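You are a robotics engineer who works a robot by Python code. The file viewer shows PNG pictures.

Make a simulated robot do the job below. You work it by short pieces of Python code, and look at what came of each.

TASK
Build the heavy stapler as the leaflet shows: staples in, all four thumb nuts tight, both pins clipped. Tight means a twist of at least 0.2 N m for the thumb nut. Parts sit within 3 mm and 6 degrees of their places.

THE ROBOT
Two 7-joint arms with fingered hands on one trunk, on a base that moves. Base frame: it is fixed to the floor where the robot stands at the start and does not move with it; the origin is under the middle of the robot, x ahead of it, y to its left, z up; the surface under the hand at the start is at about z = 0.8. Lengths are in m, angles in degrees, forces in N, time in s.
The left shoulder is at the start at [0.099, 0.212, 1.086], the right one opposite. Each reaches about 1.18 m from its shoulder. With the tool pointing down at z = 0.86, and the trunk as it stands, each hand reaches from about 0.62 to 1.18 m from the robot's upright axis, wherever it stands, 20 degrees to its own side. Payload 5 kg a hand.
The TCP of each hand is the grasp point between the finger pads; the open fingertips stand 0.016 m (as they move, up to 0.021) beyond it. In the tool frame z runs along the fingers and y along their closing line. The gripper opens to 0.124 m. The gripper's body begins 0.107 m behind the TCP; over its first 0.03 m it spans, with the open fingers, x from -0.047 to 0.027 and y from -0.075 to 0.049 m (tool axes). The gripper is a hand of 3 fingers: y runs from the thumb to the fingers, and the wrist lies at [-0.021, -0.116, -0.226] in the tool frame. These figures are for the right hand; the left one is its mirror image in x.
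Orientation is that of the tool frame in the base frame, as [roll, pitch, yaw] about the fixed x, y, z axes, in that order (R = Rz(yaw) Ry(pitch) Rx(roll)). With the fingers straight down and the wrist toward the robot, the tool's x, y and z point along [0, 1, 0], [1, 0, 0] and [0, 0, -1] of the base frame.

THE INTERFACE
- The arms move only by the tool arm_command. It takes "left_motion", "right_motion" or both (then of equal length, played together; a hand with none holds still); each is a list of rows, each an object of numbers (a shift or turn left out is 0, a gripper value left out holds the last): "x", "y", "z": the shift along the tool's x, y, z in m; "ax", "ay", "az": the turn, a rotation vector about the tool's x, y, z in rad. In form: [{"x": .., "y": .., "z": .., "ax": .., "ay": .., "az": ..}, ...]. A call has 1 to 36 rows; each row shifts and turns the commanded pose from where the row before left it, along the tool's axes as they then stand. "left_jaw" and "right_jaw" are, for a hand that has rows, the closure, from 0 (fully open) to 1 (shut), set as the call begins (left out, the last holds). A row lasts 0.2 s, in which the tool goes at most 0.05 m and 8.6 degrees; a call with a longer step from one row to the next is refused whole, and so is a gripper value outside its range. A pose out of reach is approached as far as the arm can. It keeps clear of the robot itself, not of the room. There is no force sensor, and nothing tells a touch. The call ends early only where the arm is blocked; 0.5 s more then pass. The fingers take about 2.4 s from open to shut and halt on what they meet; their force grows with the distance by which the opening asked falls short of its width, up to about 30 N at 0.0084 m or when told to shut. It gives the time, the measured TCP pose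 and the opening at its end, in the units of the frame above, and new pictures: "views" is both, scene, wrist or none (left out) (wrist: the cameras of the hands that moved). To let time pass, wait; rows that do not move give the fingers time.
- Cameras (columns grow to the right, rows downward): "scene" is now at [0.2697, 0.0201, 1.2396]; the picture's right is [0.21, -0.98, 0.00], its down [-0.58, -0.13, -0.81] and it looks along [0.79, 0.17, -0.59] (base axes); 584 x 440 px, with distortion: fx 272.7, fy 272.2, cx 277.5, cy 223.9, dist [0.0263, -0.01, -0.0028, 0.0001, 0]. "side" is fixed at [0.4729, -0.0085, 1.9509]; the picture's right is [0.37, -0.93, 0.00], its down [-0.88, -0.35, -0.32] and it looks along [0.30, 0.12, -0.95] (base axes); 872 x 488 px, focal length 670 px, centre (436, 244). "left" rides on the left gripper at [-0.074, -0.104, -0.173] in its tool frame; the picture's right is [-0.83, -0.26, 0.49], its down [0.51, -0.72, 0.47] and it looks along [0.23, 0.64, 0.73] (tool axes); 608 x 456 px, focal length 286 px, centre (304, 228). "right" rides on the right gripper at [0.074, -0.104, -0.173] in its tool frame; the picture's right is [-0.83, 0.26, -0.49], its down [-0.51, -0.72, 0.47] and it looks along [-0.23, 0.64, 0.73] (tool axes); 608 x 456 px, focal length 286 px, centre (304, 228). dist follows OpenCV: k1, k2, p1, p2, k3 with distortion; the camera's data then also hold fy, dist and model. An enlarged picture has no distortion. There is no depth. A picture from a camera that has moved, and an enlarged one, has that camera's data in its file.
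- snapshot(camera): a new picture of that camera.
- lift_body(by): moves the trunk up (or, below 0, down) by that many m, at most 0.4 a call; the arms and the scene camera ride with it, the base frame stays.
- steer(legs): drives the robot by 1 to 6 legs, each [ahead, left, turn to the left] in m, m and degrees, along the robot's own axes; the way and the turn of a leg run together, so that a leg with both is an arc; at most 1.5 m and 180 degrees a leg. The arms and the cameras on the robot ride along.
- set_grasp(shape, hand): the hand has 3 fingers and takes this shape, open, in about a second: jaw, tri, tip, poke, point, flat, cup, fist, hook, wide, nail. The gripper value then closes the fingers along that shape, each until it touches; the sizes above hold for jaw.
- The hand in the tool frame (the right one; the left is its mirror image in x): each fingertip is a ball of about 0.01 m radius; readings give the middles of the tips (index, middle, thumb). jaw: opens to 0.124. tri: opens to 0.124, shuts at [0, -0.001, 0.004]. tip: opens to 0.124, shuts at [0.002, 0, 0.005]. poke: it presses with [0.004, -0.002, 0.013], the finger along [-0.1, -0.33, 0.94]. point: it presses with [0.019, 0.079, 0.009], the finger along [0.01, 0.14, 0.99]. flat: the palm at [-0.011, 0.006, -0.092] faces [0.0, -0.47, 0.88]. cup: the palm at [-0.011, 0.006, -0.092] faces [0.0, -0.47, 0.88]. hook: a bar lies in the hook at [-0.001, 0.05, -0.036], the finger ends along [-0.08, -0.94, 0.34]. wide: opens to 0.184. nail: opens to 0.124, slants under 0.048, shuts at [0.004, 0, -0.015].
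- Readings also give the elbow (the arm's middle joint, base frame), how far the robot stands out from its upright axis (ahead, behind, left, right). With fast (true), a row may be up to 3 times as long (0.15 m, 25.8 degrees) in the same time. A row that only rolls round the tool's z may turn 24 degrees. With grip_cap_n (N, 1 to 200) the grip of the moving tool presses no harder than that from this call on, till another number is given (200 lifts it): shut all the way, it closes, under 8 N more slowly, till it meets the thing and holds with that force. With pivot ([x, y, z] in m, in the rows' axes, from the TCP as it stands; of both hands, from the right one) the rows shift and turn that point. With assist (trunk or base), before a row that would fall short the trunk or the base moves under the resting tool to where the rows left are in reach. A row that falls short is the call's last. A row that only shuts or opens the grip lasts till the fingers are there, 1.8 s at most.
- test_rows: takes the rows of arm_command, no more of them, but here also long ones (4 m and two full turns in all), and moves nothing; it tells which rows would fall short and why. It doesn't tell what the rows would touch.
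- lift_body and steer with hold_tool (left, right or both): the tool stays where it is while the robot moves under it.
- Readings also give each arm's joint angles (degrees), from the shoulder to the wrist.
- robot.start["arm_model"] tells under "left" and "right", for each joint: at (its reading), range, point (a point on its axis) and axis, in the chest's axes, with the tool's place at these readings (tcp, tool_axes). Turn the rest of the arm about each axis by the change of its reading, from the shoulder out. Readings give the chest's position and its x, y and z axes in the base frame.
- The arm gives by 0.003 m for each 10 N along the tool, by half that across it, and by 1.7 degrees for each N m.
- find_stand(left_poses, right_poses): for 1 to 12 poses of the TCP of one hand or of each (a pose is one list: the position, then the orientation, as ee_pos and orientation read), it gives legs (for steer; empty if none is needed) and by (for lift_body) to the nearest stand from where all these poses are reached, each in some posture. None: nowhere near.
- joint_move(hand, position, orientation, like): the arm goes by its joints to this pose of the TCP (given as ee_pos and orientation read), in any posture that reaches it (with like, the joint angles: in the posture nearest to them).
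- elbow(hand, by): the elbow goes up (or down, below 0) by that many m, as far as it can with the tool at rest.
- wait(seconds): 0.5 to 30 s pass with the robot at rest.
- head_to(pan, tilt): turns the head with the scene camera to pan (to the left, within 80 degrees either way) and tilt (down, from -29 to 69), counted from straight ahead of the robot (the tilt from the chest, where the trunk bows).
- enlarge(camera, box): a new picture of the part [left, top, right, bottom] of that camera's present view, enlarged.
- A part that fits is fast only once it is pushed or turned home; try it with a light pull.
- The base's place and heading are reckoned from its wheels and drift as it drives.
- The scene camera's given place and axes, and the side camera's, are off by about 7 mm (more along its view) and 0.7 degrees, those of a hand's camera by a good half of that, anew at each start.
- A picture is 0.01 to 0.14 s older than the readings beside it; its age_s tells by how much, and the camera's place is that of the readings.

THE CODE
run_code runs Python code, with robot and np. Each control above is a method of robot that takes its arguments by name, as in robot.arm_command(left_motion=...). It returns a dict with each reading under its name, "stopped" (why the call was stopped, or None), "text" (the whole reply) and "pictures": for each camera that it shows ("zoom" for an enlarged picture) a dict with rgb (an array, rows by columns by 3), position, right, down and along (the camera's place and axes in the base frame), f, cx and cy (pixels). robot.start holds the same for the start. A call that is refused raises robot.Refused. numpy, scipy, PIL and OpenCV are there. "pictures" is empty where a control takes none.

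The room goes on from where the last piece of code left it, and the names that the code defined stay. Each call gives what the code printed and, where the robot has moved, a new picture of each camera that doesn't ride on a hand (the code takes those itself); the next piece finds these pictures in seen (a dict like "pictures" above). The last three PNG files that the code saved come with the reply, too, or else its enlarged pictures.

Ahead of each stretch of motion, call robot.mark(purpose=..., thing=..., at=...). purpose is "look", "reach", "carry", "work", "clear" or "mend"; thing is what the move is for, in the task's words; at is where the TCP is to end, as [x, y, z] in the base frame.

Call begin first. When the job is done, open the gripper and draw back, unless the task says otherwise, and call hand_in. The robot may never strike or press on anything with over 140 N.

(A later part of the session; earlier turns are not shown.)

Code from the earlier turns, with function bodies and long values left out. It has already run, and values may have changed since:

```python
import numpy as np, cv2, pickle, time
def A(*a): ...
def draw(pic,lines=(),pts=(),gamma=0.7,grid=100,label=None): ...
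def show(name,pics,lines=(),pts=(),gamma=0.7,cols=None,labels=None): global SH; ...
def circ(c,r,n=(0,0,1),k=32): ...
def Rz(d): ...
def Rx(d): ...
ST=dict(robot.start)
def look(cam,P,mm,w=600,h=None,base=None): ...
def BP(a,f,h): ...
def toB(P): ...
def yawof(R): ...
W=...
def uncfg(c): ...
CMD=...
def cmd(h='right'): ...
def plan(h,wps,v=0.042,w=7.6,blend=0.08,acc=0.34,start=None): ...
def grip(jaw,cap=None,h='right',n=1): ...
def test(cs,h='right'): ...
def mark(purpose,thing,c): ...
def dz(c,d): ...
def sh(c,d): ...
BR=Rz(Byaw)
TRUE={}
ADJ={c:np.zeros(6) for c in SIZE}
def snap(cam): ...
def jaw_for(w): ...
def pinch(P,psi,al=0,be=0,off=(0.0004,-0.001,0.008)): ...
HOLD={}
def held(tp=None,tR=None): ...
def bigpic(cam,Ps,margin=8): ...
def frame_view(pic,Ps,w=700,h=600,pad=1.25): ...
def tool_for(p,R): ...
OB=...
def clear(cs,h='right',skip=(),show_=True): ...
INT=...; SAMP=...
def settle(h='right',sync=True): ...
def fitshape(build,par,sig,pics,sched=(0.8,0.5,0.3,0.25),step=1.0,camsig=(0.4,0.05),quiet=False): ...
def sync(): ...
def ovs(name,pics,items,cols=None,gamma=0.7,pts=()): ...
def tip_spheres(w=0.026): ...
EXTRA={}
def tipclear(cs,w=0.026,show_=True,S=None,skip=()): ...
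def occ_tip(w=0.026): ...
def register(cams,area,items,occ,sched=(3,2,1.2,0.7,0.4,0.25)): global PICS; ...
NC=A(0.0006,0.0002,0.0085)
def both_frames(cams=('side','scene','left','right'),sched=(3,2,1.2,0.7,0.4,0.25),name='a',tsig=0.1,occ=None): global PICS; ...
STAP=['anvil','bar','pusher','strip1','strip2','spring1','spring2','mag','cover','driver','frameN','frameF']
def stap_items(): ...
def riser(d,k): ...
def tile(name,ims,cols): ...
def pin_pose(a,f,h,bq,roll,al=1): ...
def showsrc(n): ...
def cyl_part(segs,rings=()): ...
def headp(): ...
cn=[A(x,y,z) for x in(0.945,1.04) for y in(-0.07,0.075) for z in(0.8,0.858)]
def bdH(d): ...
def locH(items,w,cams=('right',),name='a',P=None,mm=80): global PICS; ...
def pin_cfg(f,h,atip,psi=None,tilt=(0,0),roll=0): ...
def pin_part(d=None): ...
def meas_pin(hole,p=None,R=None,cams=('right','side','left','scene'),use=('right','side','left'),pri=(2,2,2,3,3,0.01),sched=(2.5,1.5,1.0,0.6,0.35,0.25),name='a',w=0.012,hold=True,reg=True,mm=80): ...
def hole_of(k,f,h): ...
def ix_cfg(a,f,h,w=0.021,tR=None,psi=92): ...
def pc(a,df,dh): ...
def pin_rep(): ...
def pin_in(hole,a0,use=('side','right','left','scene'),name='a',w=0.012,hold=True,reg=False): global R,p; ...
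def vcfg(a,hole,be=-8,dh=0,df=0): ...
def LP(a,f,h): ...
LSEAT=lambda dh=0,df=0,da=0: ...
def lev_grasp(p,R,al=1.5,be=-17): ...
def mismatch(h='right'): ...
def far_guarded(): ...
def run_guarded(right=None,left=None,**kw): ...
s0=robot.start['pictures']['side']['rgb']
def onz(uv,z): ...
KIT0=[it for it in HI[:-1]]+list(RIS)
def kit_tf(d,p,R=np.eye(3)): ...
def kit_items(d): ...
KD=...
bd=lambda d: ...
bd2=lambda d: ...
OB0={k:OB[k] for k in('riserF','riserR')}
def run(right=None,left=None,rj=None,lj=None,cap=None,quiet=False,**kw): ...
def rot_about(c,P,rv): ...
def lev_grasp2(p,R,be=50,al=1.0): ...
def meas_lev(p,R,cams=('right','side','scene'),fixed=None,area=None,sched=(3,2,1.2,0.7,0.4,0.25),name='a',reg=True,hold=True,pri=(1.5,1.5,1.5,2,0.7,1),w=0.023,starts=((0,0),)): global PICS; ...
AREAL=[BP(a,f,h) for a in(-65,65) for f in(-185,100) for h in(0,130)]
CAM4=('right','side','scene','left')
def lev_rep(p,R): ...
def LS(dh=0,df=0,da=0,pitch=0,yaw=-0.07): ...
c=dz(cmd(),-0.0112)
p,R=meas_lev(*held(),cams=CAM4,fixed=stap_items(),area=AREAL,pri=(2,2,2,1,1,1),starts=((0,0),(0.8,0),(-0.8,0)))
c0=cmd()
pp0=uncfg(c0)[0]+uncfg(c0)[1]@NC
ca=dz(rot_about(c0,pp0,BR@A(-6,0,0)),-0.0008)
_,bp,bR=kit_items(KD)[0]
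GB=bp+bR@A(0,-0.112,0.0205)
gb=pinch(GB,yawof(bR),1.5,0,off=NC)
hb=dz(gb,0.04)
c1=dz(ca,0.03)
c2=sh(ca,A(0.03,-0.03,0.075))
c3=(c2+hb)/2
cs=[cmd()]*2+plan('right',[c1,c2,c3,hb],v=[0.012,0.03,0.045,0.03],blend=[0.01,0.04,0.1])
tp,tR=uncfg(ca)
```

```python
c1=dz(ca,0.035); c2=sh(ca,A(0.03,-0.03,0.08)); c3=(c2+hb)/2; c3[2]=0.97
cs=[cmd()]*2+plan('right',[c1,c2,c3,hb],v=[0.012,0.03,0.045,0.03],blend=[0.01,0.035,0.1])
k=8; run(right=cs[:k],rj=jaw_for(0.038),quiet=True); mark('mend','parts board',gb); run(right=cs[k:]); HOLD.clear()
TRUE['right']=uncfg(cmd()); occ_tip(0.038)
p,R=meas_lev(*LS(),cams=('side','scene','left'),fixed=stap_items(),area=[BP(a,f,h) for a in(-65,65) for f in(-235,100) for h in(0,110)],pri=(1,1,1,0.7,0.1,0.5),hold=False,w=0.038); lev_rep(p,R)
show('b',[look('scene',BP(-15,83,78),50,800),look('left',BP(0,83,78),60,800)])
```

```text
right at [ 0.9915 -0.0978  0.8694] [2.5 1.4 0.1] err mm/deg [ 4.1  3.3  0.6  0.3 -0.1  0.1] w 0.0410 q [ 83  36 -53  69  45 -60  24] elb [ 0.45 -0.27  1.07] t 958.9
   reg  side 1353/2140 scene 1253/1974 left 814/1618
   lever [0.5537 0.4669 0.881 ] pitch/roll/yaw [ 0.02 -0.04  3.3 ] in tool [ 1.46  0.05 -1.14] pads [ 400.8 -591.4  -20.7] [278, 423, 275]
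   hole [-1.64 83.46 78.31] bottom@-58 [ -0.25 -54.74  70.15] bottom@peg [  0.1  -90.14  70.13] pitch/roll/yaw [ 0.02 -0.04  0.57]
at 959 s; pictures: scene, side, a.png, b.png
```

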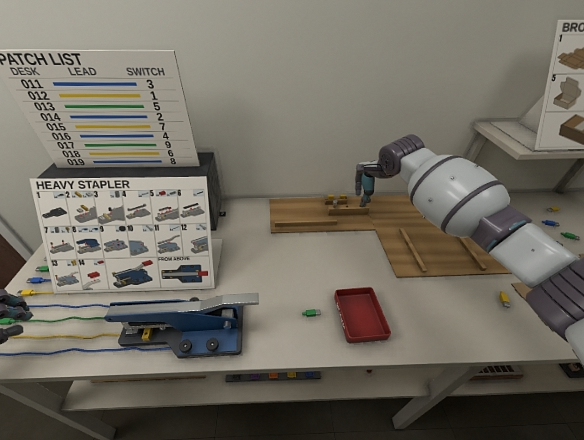

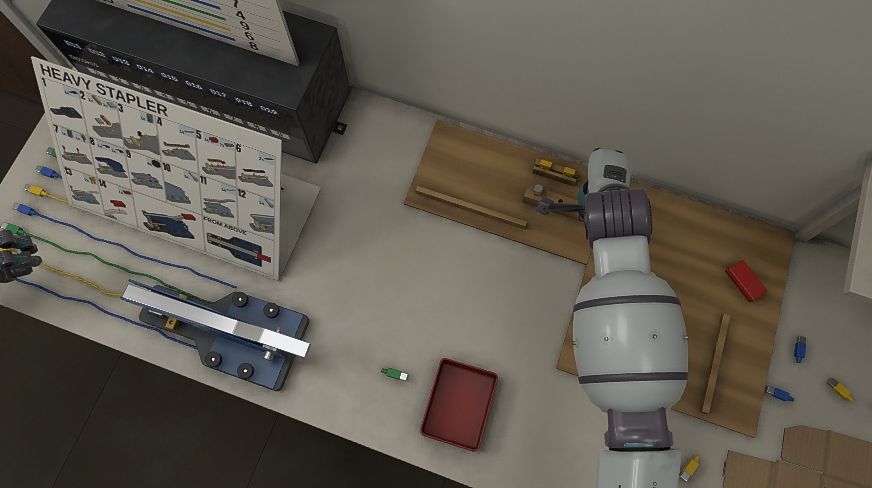

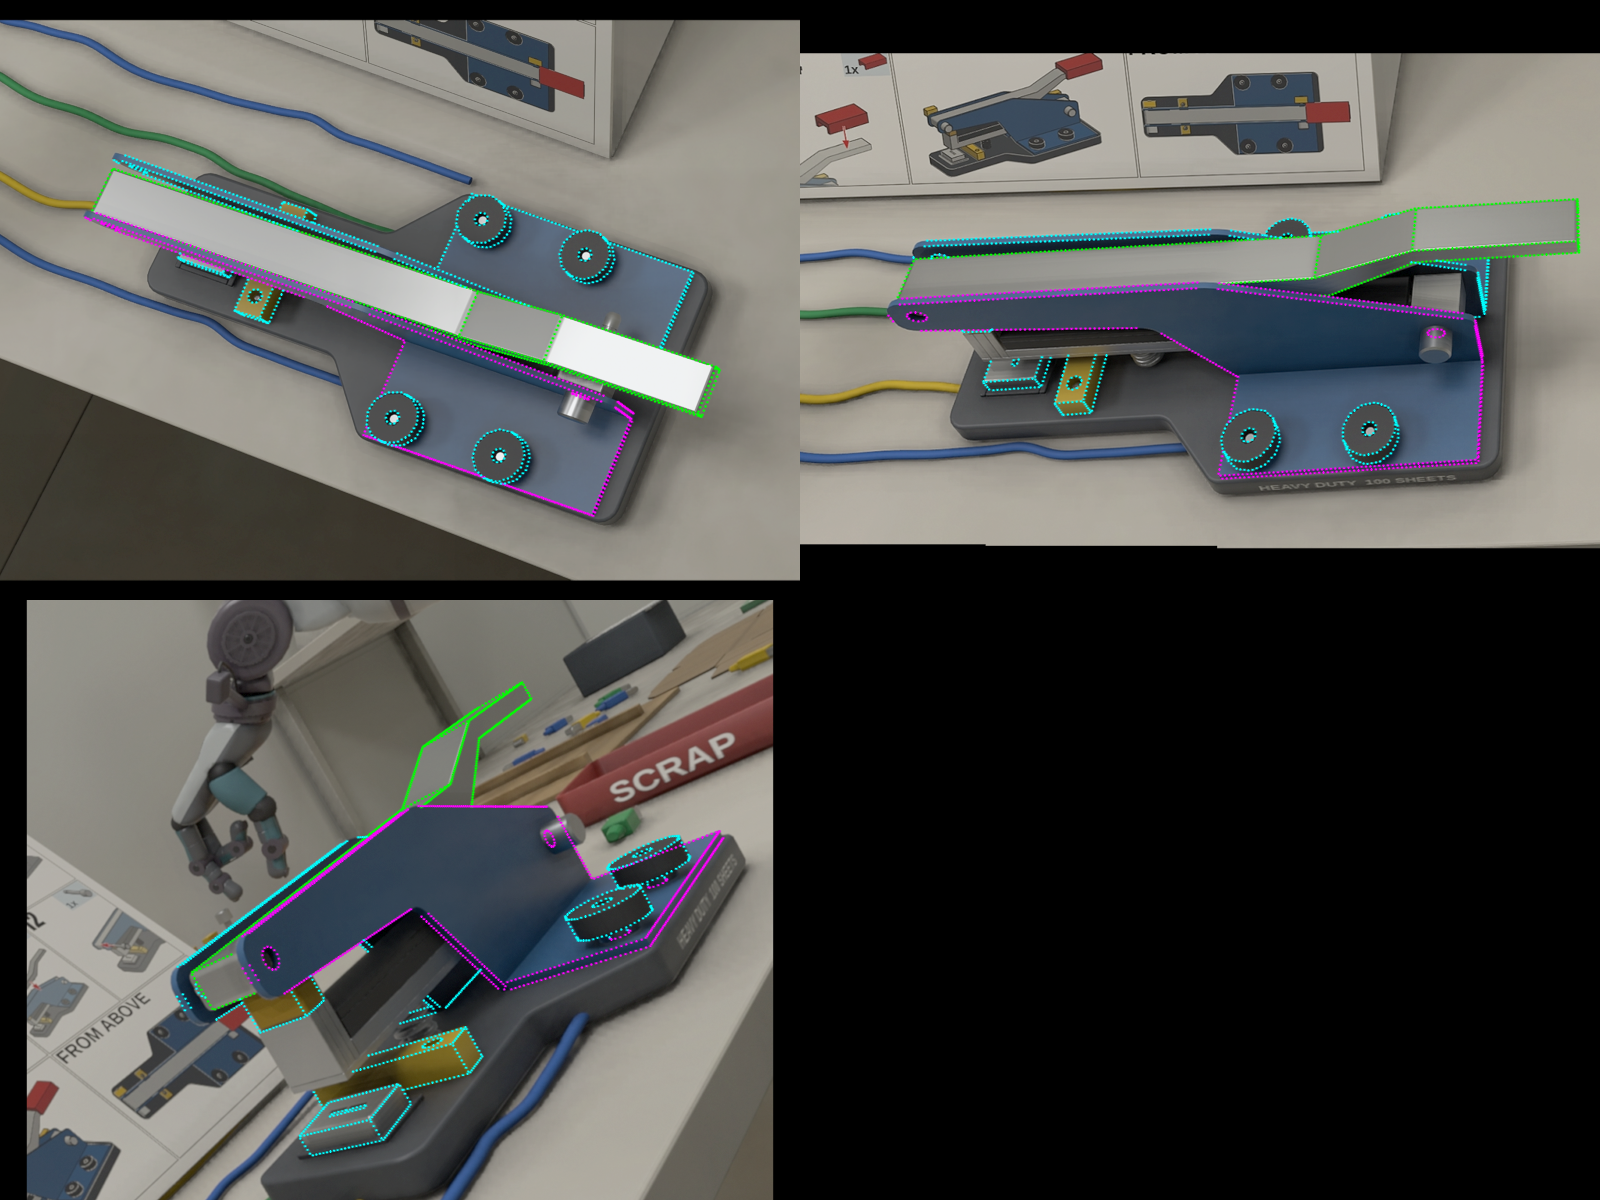

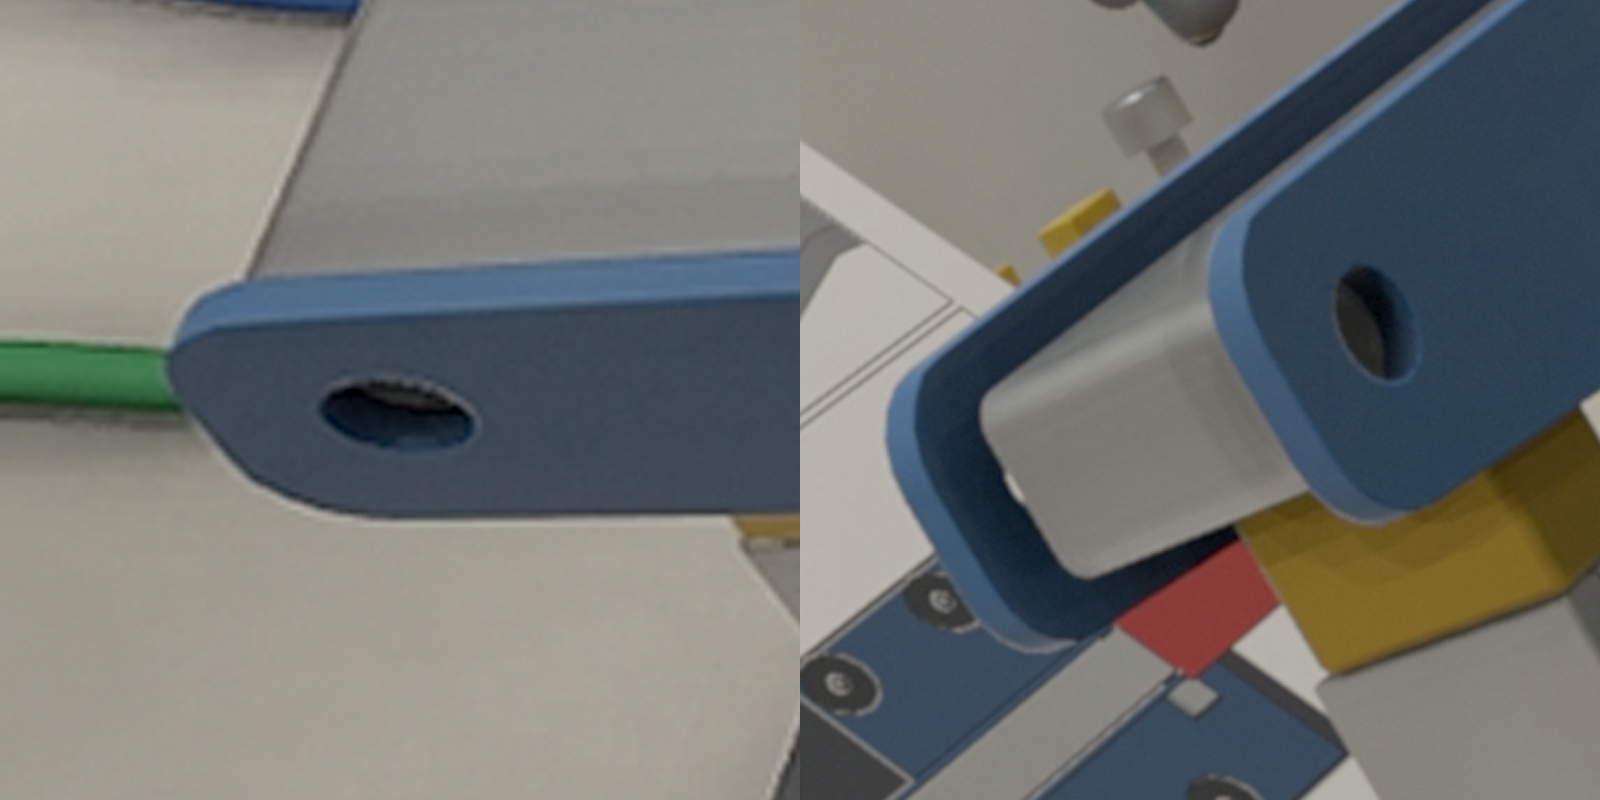

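```python
STAP.append('lever'); OB['lever']=(LP(0,-72,17),W['lever'][1])+tuple(OB['lever'][2:])
cn0=cn.copy(); cn=np.array([kit_tf(KD,x)[0] for x in cn0]); KI=kit_items(KD)[:6]
locH(KI,0.04,P=GB+A(0,0.05,0),mm=200); sync()
mark('mend','parts board',gb); run(right=plan('right',[gb],v=0.009)+[gb])
show('b',[look('scene',GB,110,800,700),look('right',GB,110,800,700)])
```

```text
score (np.float32(510.9996), np.int64(784))
   true right [ 0.993  -0.0973  0.8687] [2.68 1.11 0.27] true-cmd [ 5.51  3.82 -0.12  0.52 -0.39  0.27]
right at [ 0.988  -0.101   0.8273] [2.  2.1 0. ] err mm/deg [ 0.6  0.1 -1.5 -0.2  0.6  0. ] w 0.0410 q [ 80  36 -54  68  44 -56  26] elb [ 0.44 -0.27  1.06] t 960.5
at 960 s; pictures: scene, side, a.png, b.png
```

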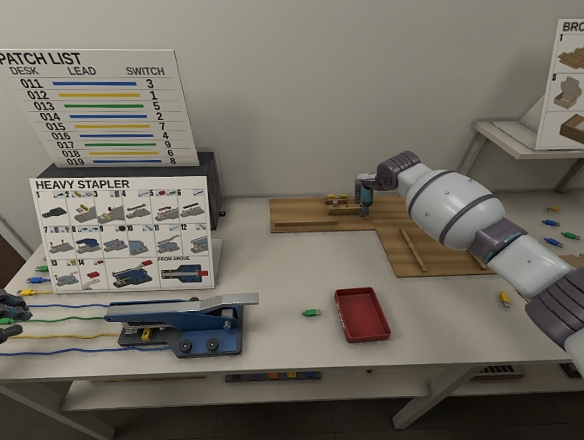

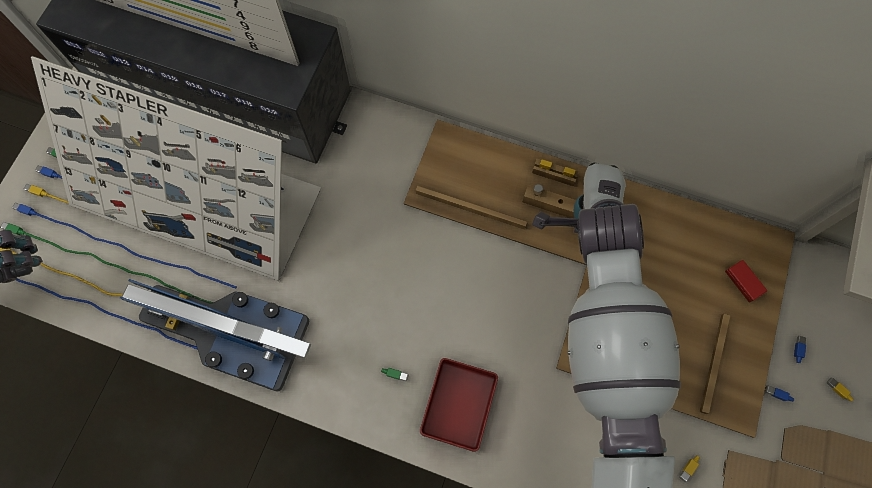

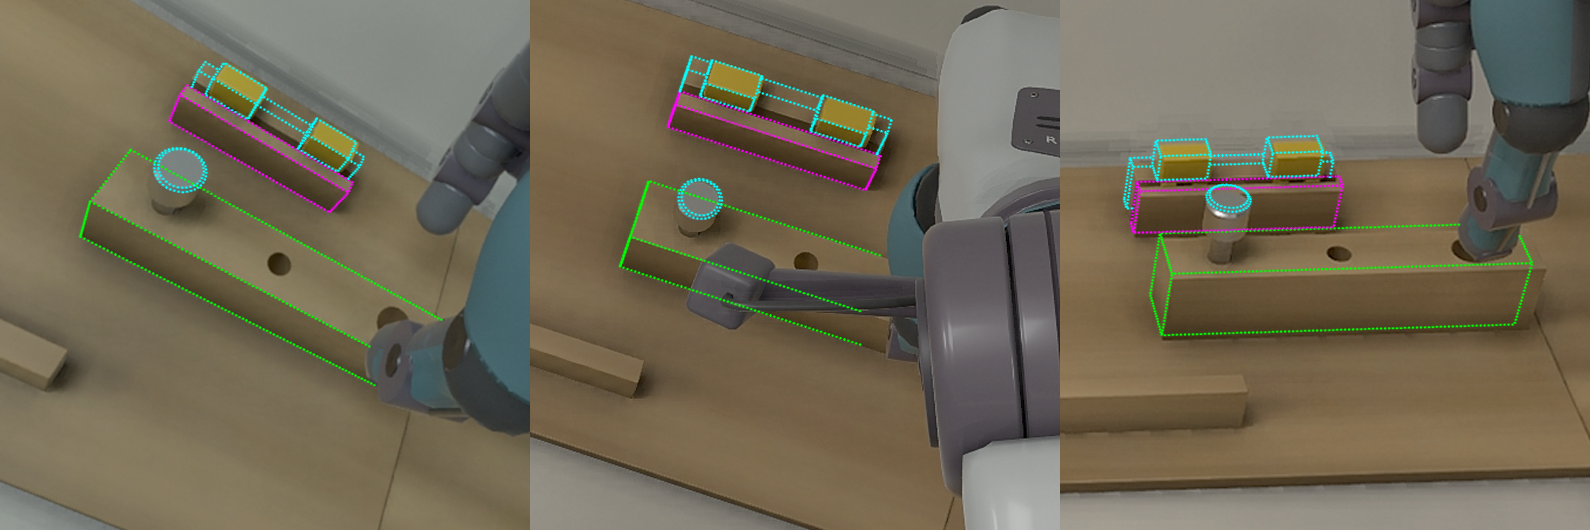

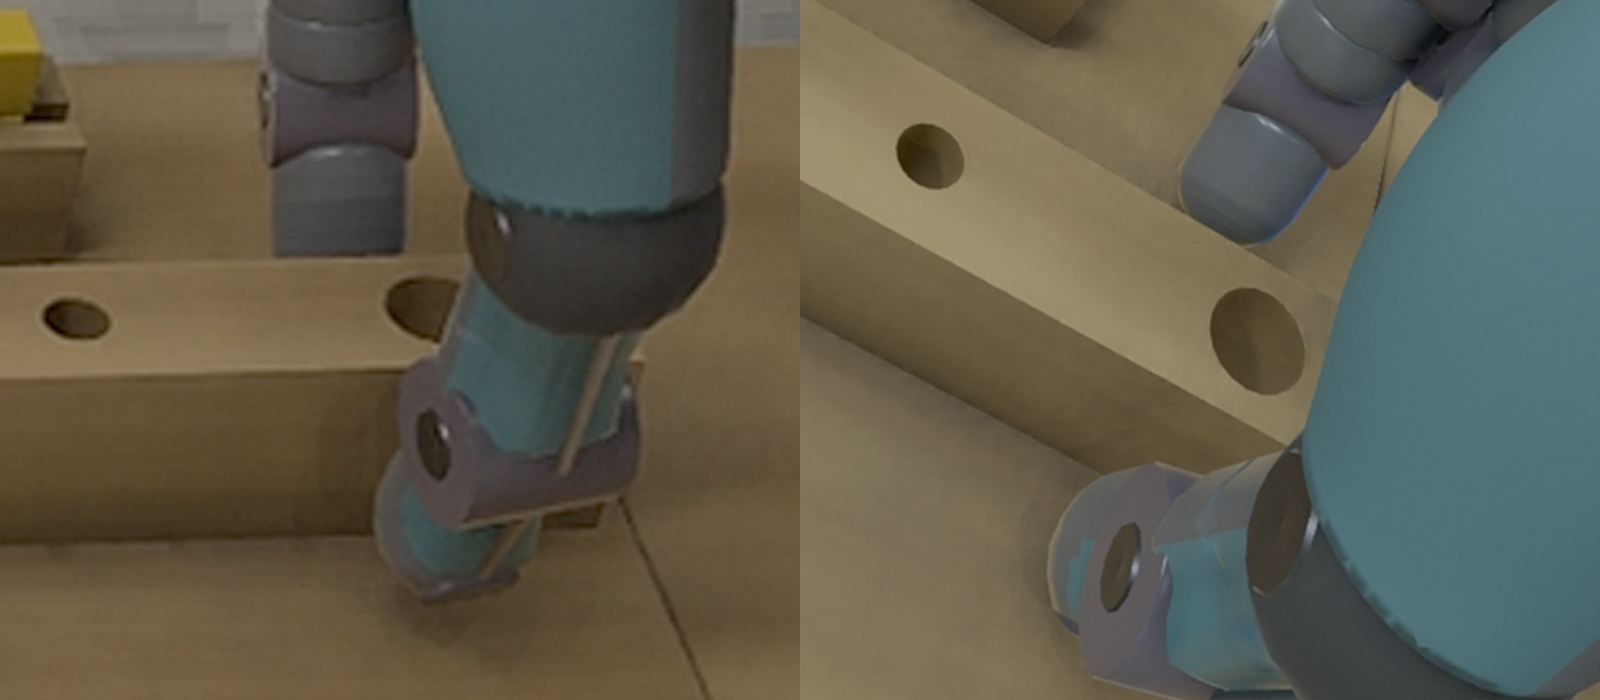

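```python
grip(1.0,cap=200,n=2)
_,bp0,bR0=KIT0[0]; g0=pinch(bp0+bR0@A(0,-0.112,0.0205),yawof(bR0)-1.0,1.5,0,off=NC); c=g0.copy(); c[1]+=0.001; print(c-cmd())
mark('mend','parts board',c); run(right=plan('right',[c],v=0.006)+[c])
TRUE['right']=uncfg(cmd()); occ_tip(0.024); ADJ['side']=np.zeros(6); KA=[A(x,y,z) for x in(0.68,1.08) for y in(-0.43,0.28) for z in(0.8,0.85)]; q=bigpic('side',KA)
ovs('a',[frame_view(q,KA,1500,1000,1.0)],KIT0)
```

```text
right at [ 0.9865 -0.1006  0.8285] [2.  2.2 0. ] err mm/deg [-0.9  0.5 -0.3 -0.2  0.7  0. ] w 0.0197 q [ 80  36 -54  68  44 -56  26] elb [ 0.44 -0.27  1.05] t 962.2
   tips [[1.8, 17.8, 5.4], [-13.3, -3.9, -61.6], [1.4, -20.3, 4.5]]
[-0.0211  0.0573  0.     -1.6372  0.      0.    ]
right at [ 0.9666 -0.0449  0.8278] [ 0.4  2.3 -0.1] err mm/deg [ 0.2 -1.1 -1.  -0.1  0.8 -0.1] w 0.0184 q [ 79  34 -55  74  38 -60  35] elb [ 0.44 -0.26  1.04] t 964.9
at 965 s; pictures: scene, side, a.png
```

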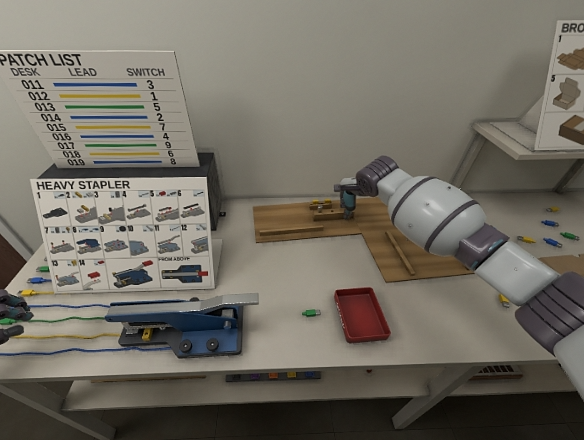

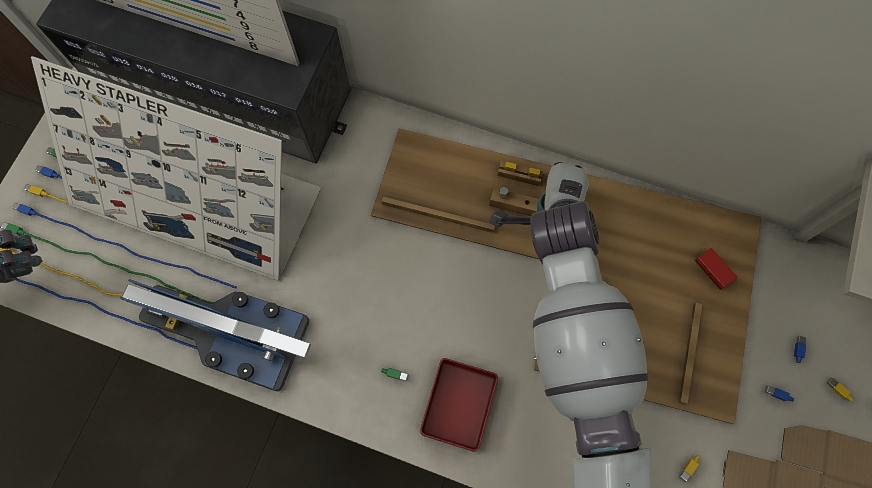

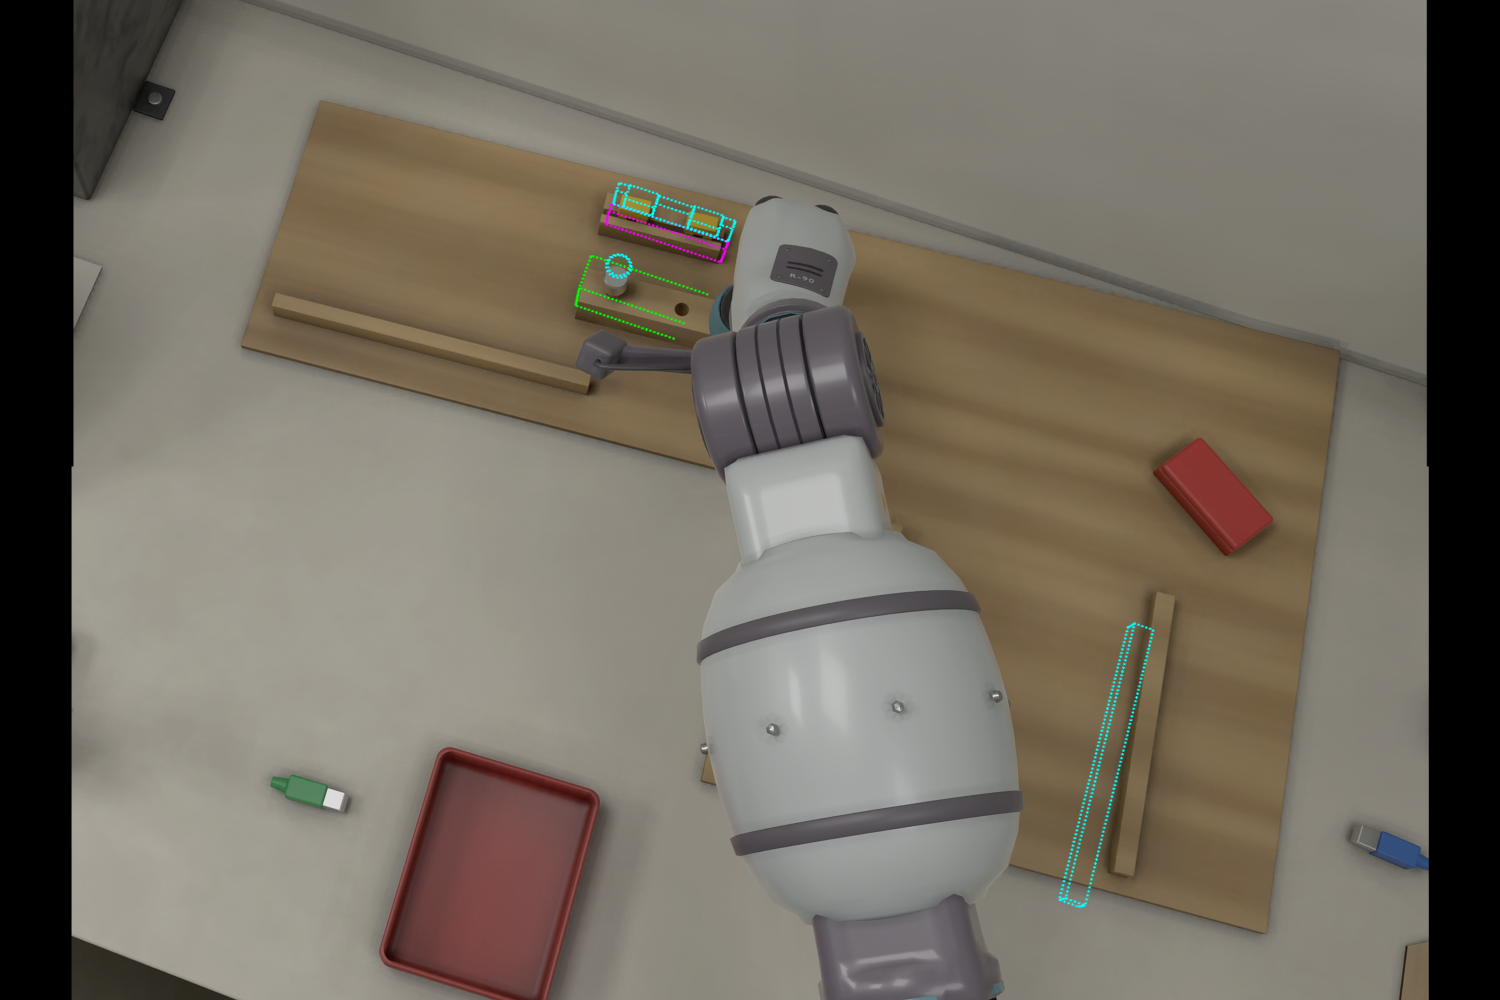

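```python
KD,_=fitshape(kit_items,dict(x=6.,y=-4.,r=4.5),dict(x=4,y=4,r=1),[q],sched=(4,3,2,1.2,0.7,0.4),step=1.0,camsig=[(0.01,0.001)])
for nm,P in(('centre',A(0.93,-0.14,0.8)),('bbox centre',A(0.88,-0.075,0.8)),('c1',A(0.697,-0.426,0.8)),('c2',A(1.055,0.275,0.8)),('c3',A(1.074,-0.414,0.8))): print(nm,np.round((kit_tf(KD,P)[0]-P)*1e3,1))
ovs('a',[frame_view(q,KA,1500,1000,1.0)],kit_items(KD))
b=snap('side'); 
from scipy import ndimage as ni
def blob(im,box):
    s=im[box[1]:box[3],box[0]:box[2]].astype(float); m=(s[...,2]-s[...,0]>40); y,x=np.nonzero(m); X=np.c_[x,y]; u,sv,vt=np.linalg.svd(X-X.mean(0),full_matrices=False)
    return X.mean(0)+box[:2],np.degrees(np.arctan2(vt[0,1],vt[0,0]))%180
u0,a0=blob(s0,(740,375,810,410)); u1,a1=blob(b.rgb,(740,375,810,410)); print('plug',onz(u0,0.803),np.round((onz(u1,0.803)-onz(u0,0.803))*1e3,1),a0,a1)
```

```text
n 1604 inl 0.75 {'x': '7.00~0.04', 'y': '-3.69~0.04', 'r': '4.90~0.01'}
  cams [[-0.0, 0.0, 0.0, -0.0, -0.0, 0.0]]
centre [ 8.7 -3.6  0. ]
bbox centre [ 3.3 -8.1  0. ]
c1 [ 34.  -22.5   0. ]
c2 [-27.2   5.5   0. ]
c3 [31.6  9.7  0. ]
plug [ 0.7975 -0.4794  0.803 ] [  6. -31.   0.] 21.70573744176534 25.269585949377717
at 965 s; pictures: a.png
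```

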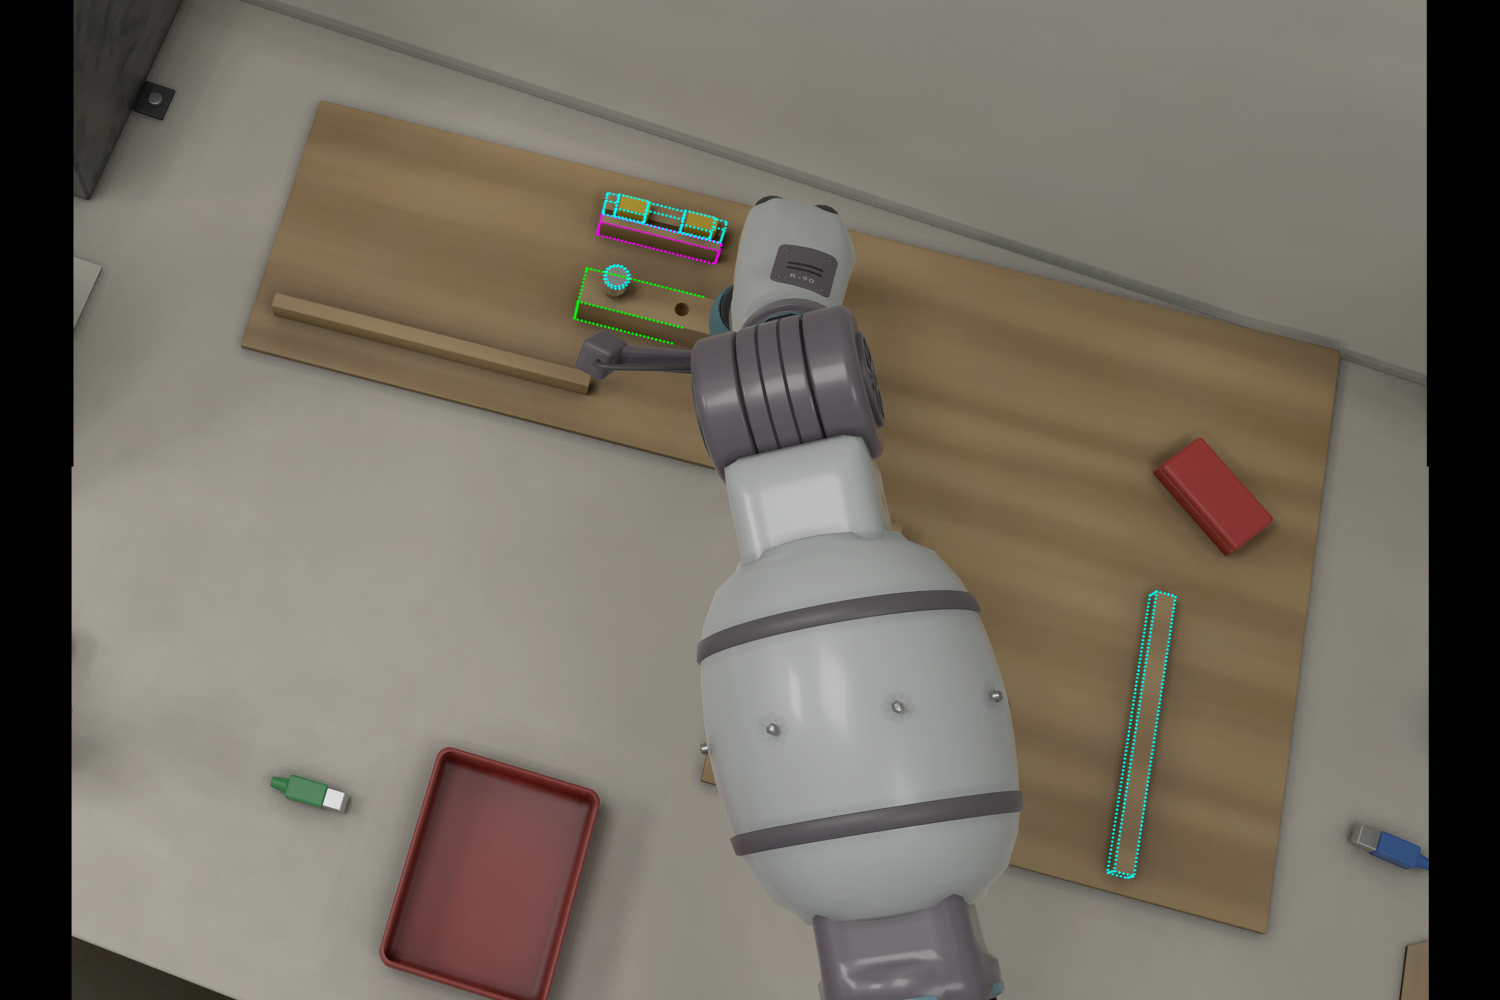

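```python
KI=kit_items(KD)[:6]; cn=np.array([kit_tf(KD,x)[0] for x in cn0])
for k in OB0: OB[k]=(*kit_tf(KD,*OB0[k][:2]),)+tuple(OB0[k][2:])
EX0=dict(EXTRA); print({k:(np.round(v[0],3),np.round(v[2],3)) for k,v in EXTRA.items()})
for k in('pinholder','clips','pin1'): EXTRA[k]=(*kit_tf(KD,*EX0[k][:2]),)+tuple(EX0[k][2:])
PIN=KI[5][1]; print(PIN)
for be in(55,62,68):
    g=pinch(PIN-A(0,0,0.004),5,1,be,off=NC)
    pth=plan('right',[dz(cmd(),0.05),dz(g,0.035),g],v=0.03); print(be); clear(pth,skip=()); tipclear(pth[-4:],w=0.029)
    test([dz(cmd(),0.05),dz(g,0.035),g])
both_frames(cams=('side','left','scene'),name='b')
for k in('frameN','frameF'): print(k,hole_of(k,83.1,78.2))
```

```text
{'pinholder': (array([0.964, 0.   , 0.814]), array([0.012, 0.075, 0.015])), 'clips': (array([1.028, 0.029, 0.816]), array([0.008, 0.04 , 0.016])), 'wall': (array([1.19, 0.05, 1.2 ]), array([0.1, 2. , 1. ])), 'pin1': (array([0.964, 0.048, 0.843]), array([0.008, 0.008, 0.013])), 'nutB': (array([0.505, 0.338, 0.821]), array([0.012, 0.012, 0.007])), 'nutC': (array([0.503, 0.397, 0.821]), array([0.012, 0.012, 0.007])), 'nutA': (array([0.613, 0.343, 0.821]), array([0.012, 0.012, 0.007])), 'nutD': (array([0.611, 0.401, 0.821]), array([0.012, 0.012, 0.007]))}
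[0.9569 0.0465 0.8559]
55
   clear {'wall': (0.062, 'hand6', 0), 'table': (0.065, 'hand7', 0)} q [ 68  28 -33  61  93 -49   6] ikerr 0.0
   tipclear {'plates': (420.4, 'th tip', 2), 'leaflet': (361.0, 'th tip', 1), 'flange': (377.4, 'th tip', 3), 'pinholder': (13.9, 'th tip', 3), 'clips': (22.5, 'ix dip', 3), 'wall': (71.2, 'ix pip', 0), 'pin1': (5.3, 'ix tip', 3), 'nutB': (491.7, 'th tip', 3), 'nutC': (528.3, 'th tip', 3), 'nutA': (409.8, 'th tip', 3), 'nutD': (453.0, 'th tip', 3)}
3 rows: every row is in reach
right fingertips at the last pose, as now bent (base frame): [[0.97, 0.047, 0.856], [0.956, -0.025, 0.887], [0.933, 0.04, 0.853]]
62
   clear {'wall': (0.062, 'hand6', 0), 'table': (0.063, 'hand6', 12), 'riserF': (0.062, 'fore', 12)} q [ 67  26 -29  57 100 -51   0] ikerr 0.0
   tipclear {'plates': (420.4, 'th tip', 2), 'leaflet': (360.8, 'th tip', 1), 'flange': (377.4, 'th tip', 3), 'pinholder': (13.8, 'th tip', 3), 'clips': (20.9, 'mi pip', 3), 'wall': (71.1, 'ix pip', 0), 'pin1': (5.3, 'ix tip', 3), 'nutB': (491.7, 'th tip', 3), 'nutC': (528.3, 'th tip', 3), 'nutA': (409.8, 'th tip', 3), 'nutD': (453.0, 'th tip', 3)}
3 rows: every row is in reach
right fingertips at the last pose, as now bent (base frame): [[0.97, 0.047, 0.856], [0.956, -0.029, 0.877], [0.933, 0.04, 0.852]]
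68
   clear {'wall': (0.062, 'hand6', 0), 'table': (0.054, 'hand3', 13), 'riserF': (0.044, 'fore', 13)} q [ 67  24 -26  53 105 -53  -3] ikerr 0.0
   tipclear {'plates': (420.4, 'th tip', 3), 'leaflet': (360.6, 'th tip', 1), 'flange': (377.3, 'th tip', 3), 'pinholder': (13.1, 'mi dip', 3), 'clips': (16.3, 'mi pip', 3), 'wall': (70.9, 'ix pip', 0), 'pin1': (5.3, 'ix tip', 3), 'nutB': (491.6, 'th tip', 3), 'nutC': (528.2, 'th tip', 3), 'nutA': (409.8, 'th tip', 3), 'nutD': (453.0, 'th tip', 3)}
3 rows: every row is in reach
right fingertips at the last pose, as now bent (base frame): [[0.97, 0.046, 0.855], [0.957, -0.031, 0.869], [0.933, 0.04, 0.851]]
  n 5282 inl 0.73 {'xN': '-0.14~0.05', 'yN': '0.37~0.06', 'zN': '-0.10~0.06', 'tN': '0.02~0.04', 'rN': '0.35~0.02', 'xF': '0.54~0.08', 'yF': '0.56~0.07', 'zF': '-0.08~0.06', 'tF': '0.01~0.05', 'rF': '-0.46~0.02'}
  cams [[-0.02, 0.02, -0.04, -0.0, -0.0, 0.0], [0.17, -0.08, -0.41, -0.03, -0.06, -0.01], [0.05, -0.15, -0.07, 0.02, -0.01, -0.05]]
   hole -65 [-0.3   0.12 -0.08]
   hole -123 [ 0.05  0.12 -0.08]
   heel [-12.45 -49.52  -0.1 ] [ -11.68 -174.52   -0.1 ] nose [-13.24  83.47  77.91]
   hole -65 [ 0.8   0.2  -0.09]
   hole -123 [ 0.33  0.2  -0.09]
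   heel [ 13.27 -49.36  -0.08] [  12.26 -174.36   -0.08] nose [14.37 83.63 77.92]
Traceback (most recent call last):
  File "code392", line 11, in <module>
    for k in('frameN','frameF'): print(k,hole_of(k,83.1,78.2))
                                         ~~~~~~~^^^^^^^^^^^^^
  File "code335", line 35, in hole_of
    p,R=W['frame'+k]; return np.round(toB(p+R@A((-1 if k=='N' else 1)*13.7,f,h)*1e-3),2)
        ~^^^^^^^^^^^
KeyError: 'frameframeN'
at 965 s; pictures: scene, side, b.png
```

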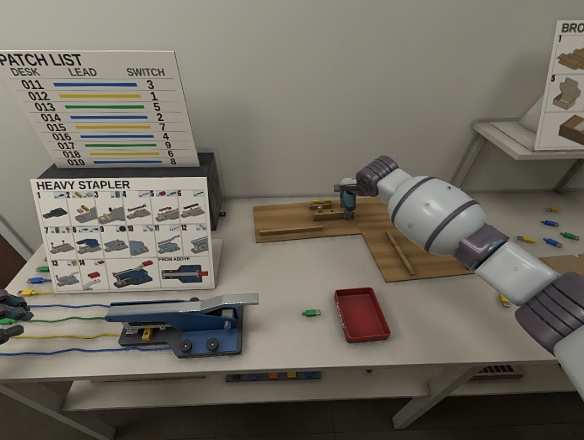

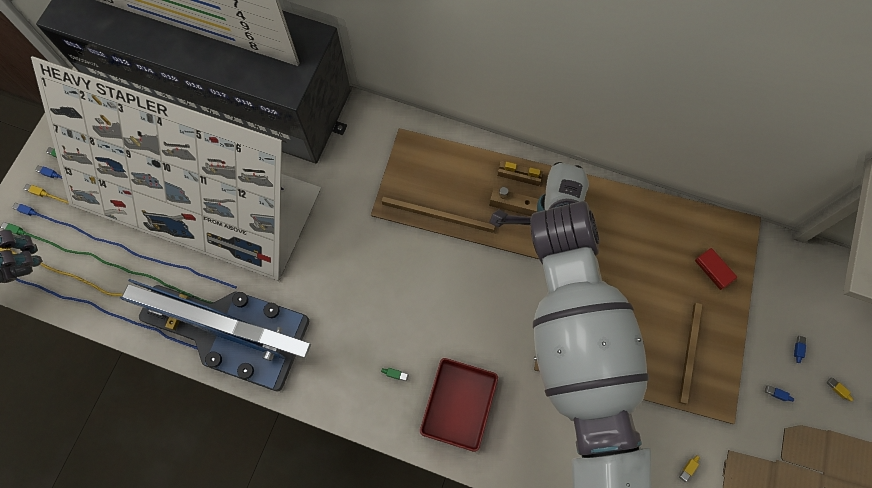

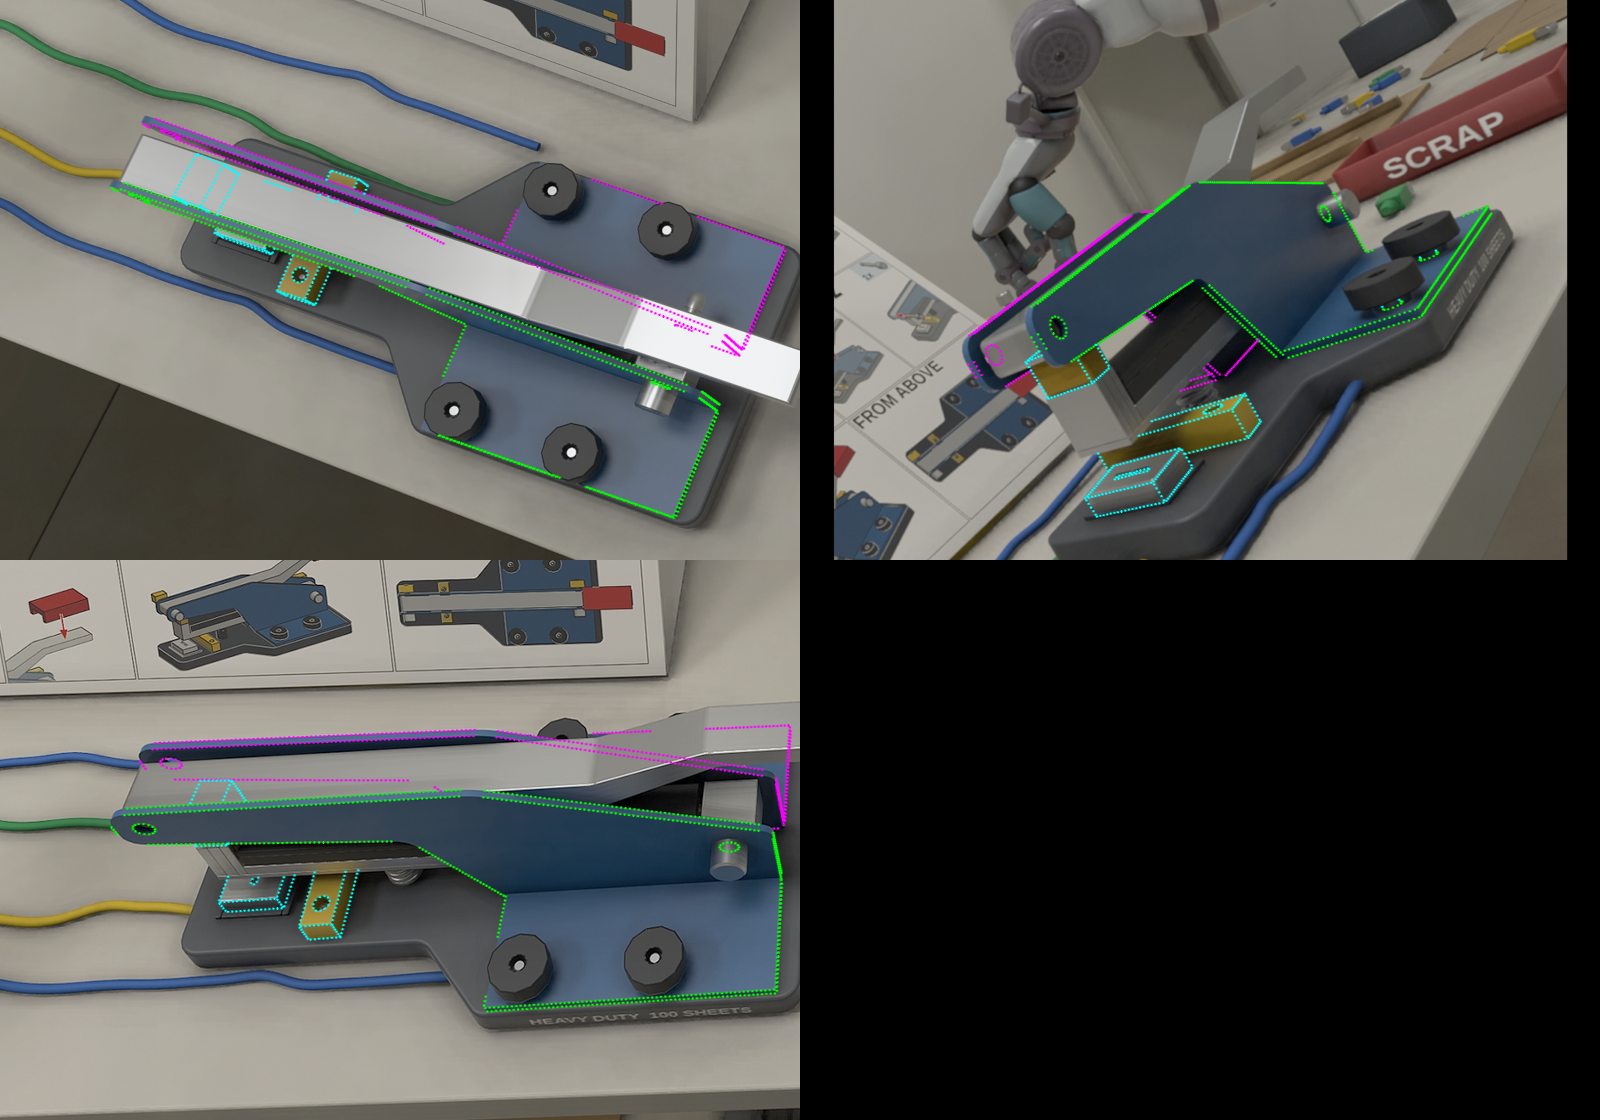

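```python
print(hole_of('N',83.1,78.2),hole_of('F',83.1,78.2))
CUR='pin1'; g=pinch(PIN-A(0,0,0.004),5,1,65,off=NC); h_=dz(g,0.03)
c1=dz(cmd(),0.035); c2=(c1+h_)/2; c2[2]=0.895
cs=[cmd()]*2+plan('right',[c1,c2,h_],v=[0.012,0.02,0.02],blend=[0.012,0.03]); print(len(cs)); tipclear(cs[5:],w=0.034); clear(cs)
mark('reach','front pin',g); run(right=cs,rj=jaw_for(0.033))
locH(KI,0.033,P=PIN,mm=90); sync()
```

```text
[-14.74  83.56  78.11] [15.87 83.72 78.12]
16
   tipclear {'plates': (405.1, 'camera', 0), 'leaflet': (324.9, 'camera', 0), 'flange': (379.6, 'th tip', 10), 'pinholder': (21.5, 'th tip', 0), 'clips': (36.9, 'ix tip', 1), 'wall': (65.2, 'ix pip', 0), 'pin1': (20.6, 'th tip', 10), 'nutB': (479.9, 'camera', 0), 'nutC': (518.5, 'camera', 0), 'nutA': (410.8, 'th tip', 10), 'nutD': (454.0, 'th tip', 10)}
   clear {'wall': (0.062, 'hand6', 0), 'table': (0.058, 'hand7', 0), 'riserF': (0.076, 'fore', 15)} q [ 67  27 -28  59 101 -52   3] ikerr 0.0
right at [0.9576 0.0385 0.8839] [ 4.8  1.8 64.9] err mm/deg [ 0.3 -0.1 -1.  -0.2  0.8 -0.1] w 0.0337 q [ 67  26 -27  59 100 -52   2] elb [ 0.41 -0.21  0.97] t 969.3
   score (np.float32(16.749004), np.int64(25))
   true right [0.9559 0.0406 0.8858] [ 5.06  0.98 65.08] true-cmd [-1.38  2.07  0.88  0.06 -0.02  0.08]
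at 969 s; pictures: scene, side, a.png
```

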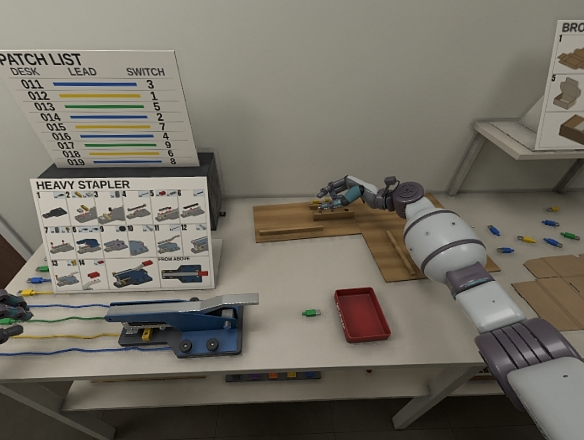

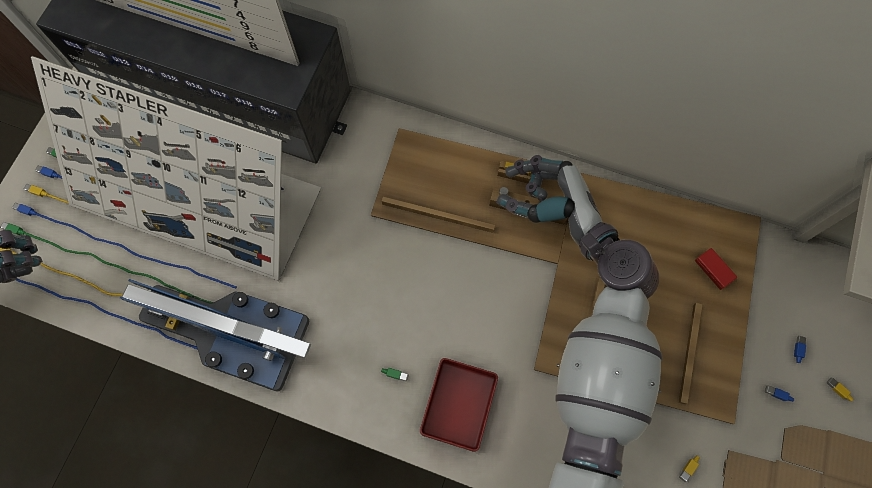

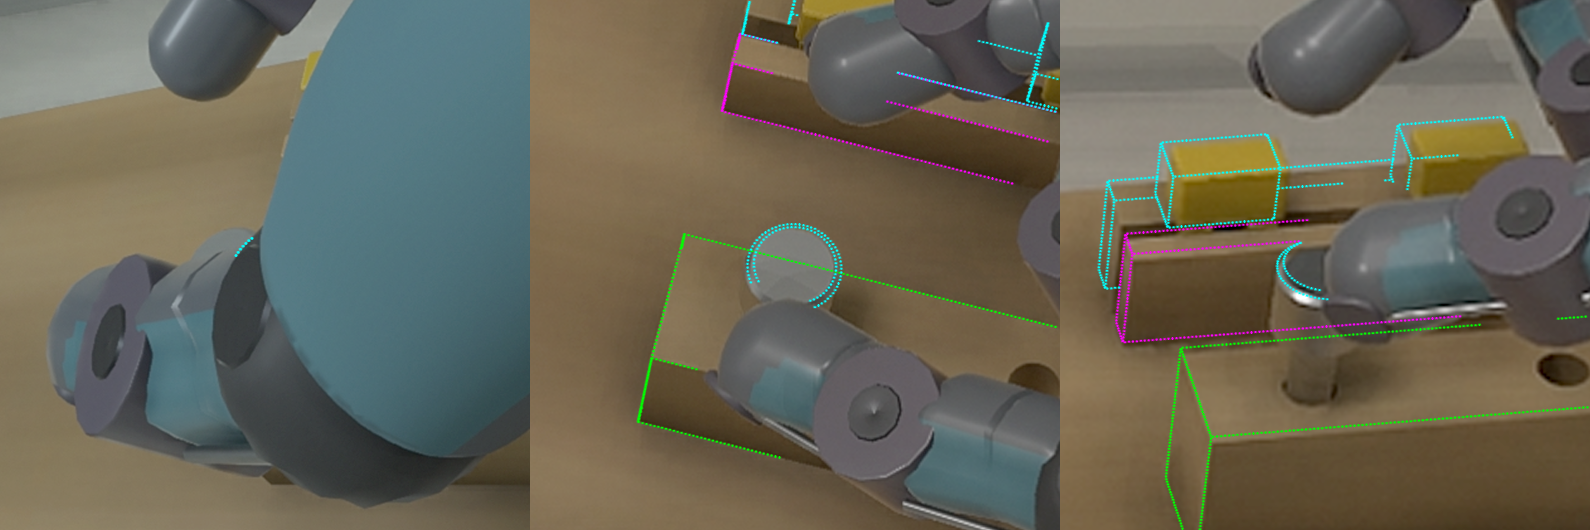

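```python
SAMP.pop(); CMD['right']=INT['right'] if False else CMD['right']
c=dz(g,0.002); run(right=plan('right',[c],v=0.007)+[c])
locH(KI,0.033,P=PIN,mm=80); tp,tR=TRUE['right']; print('pads-pin',(tp+tR@NC-PIN)*1e3)
register(('side','scene'),cn,KI,lambda:occ_tip(0.033)); TRUE['right']=(tp,tR)
ft=np.array(ST['right_fingertips']); print(ft)
B=[tp+tR@A(ft[0,0],ft[0,1],0.0085),tp+tR@A(ft[2,0],ft[2,1],0.0085)]
def ring(P,q,r=0.01):
    e=q.pose()[0]; return circ(P*1e3,r*1e3,(P-e)/np.linalg.norm(P-e))*1e-3
ims=[]
for cam in('side','scene','right'):
    q=look(cam,PIN,70,600); ims.append(draw(q,[ring(P,q) for P in B]+[circ(PIN*1e3,7.2,(0,0,1))*1e-3],(),0.7))
tile('b',ims,3)
```

```text
right at [0.9576 0.0368 0.8543] [ 4.8  1.8 64.8] err mm/deg [ 0.3 -1.8 -2.6 -0.2  0.8 -0.2] w 0.0337 q [ 67  25 -27  55 102 -52  -2] elb [ 0.41 -0.21  0.96] t 970.6
   score (np.float32(31.761372), np.int64(158))
   true right [0.9629 0.039  0.8559] [ 4.96  0.95 65.04] true-cmd [ 5.62  0.42 -1.01 -0.04 -0.05  0.04]
pads-pin [ 5.6263  0.4263 -3.0017]
   reg  side 171/367 scene 315/614
[[ 0.0015  0.0269  0.0038]
 [-0.013  -0.0046 -0.0575]
 [-0.0002 -0.0286  0.0042]]
at 971 s; pictures: scene, side, a.png, b.png
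```

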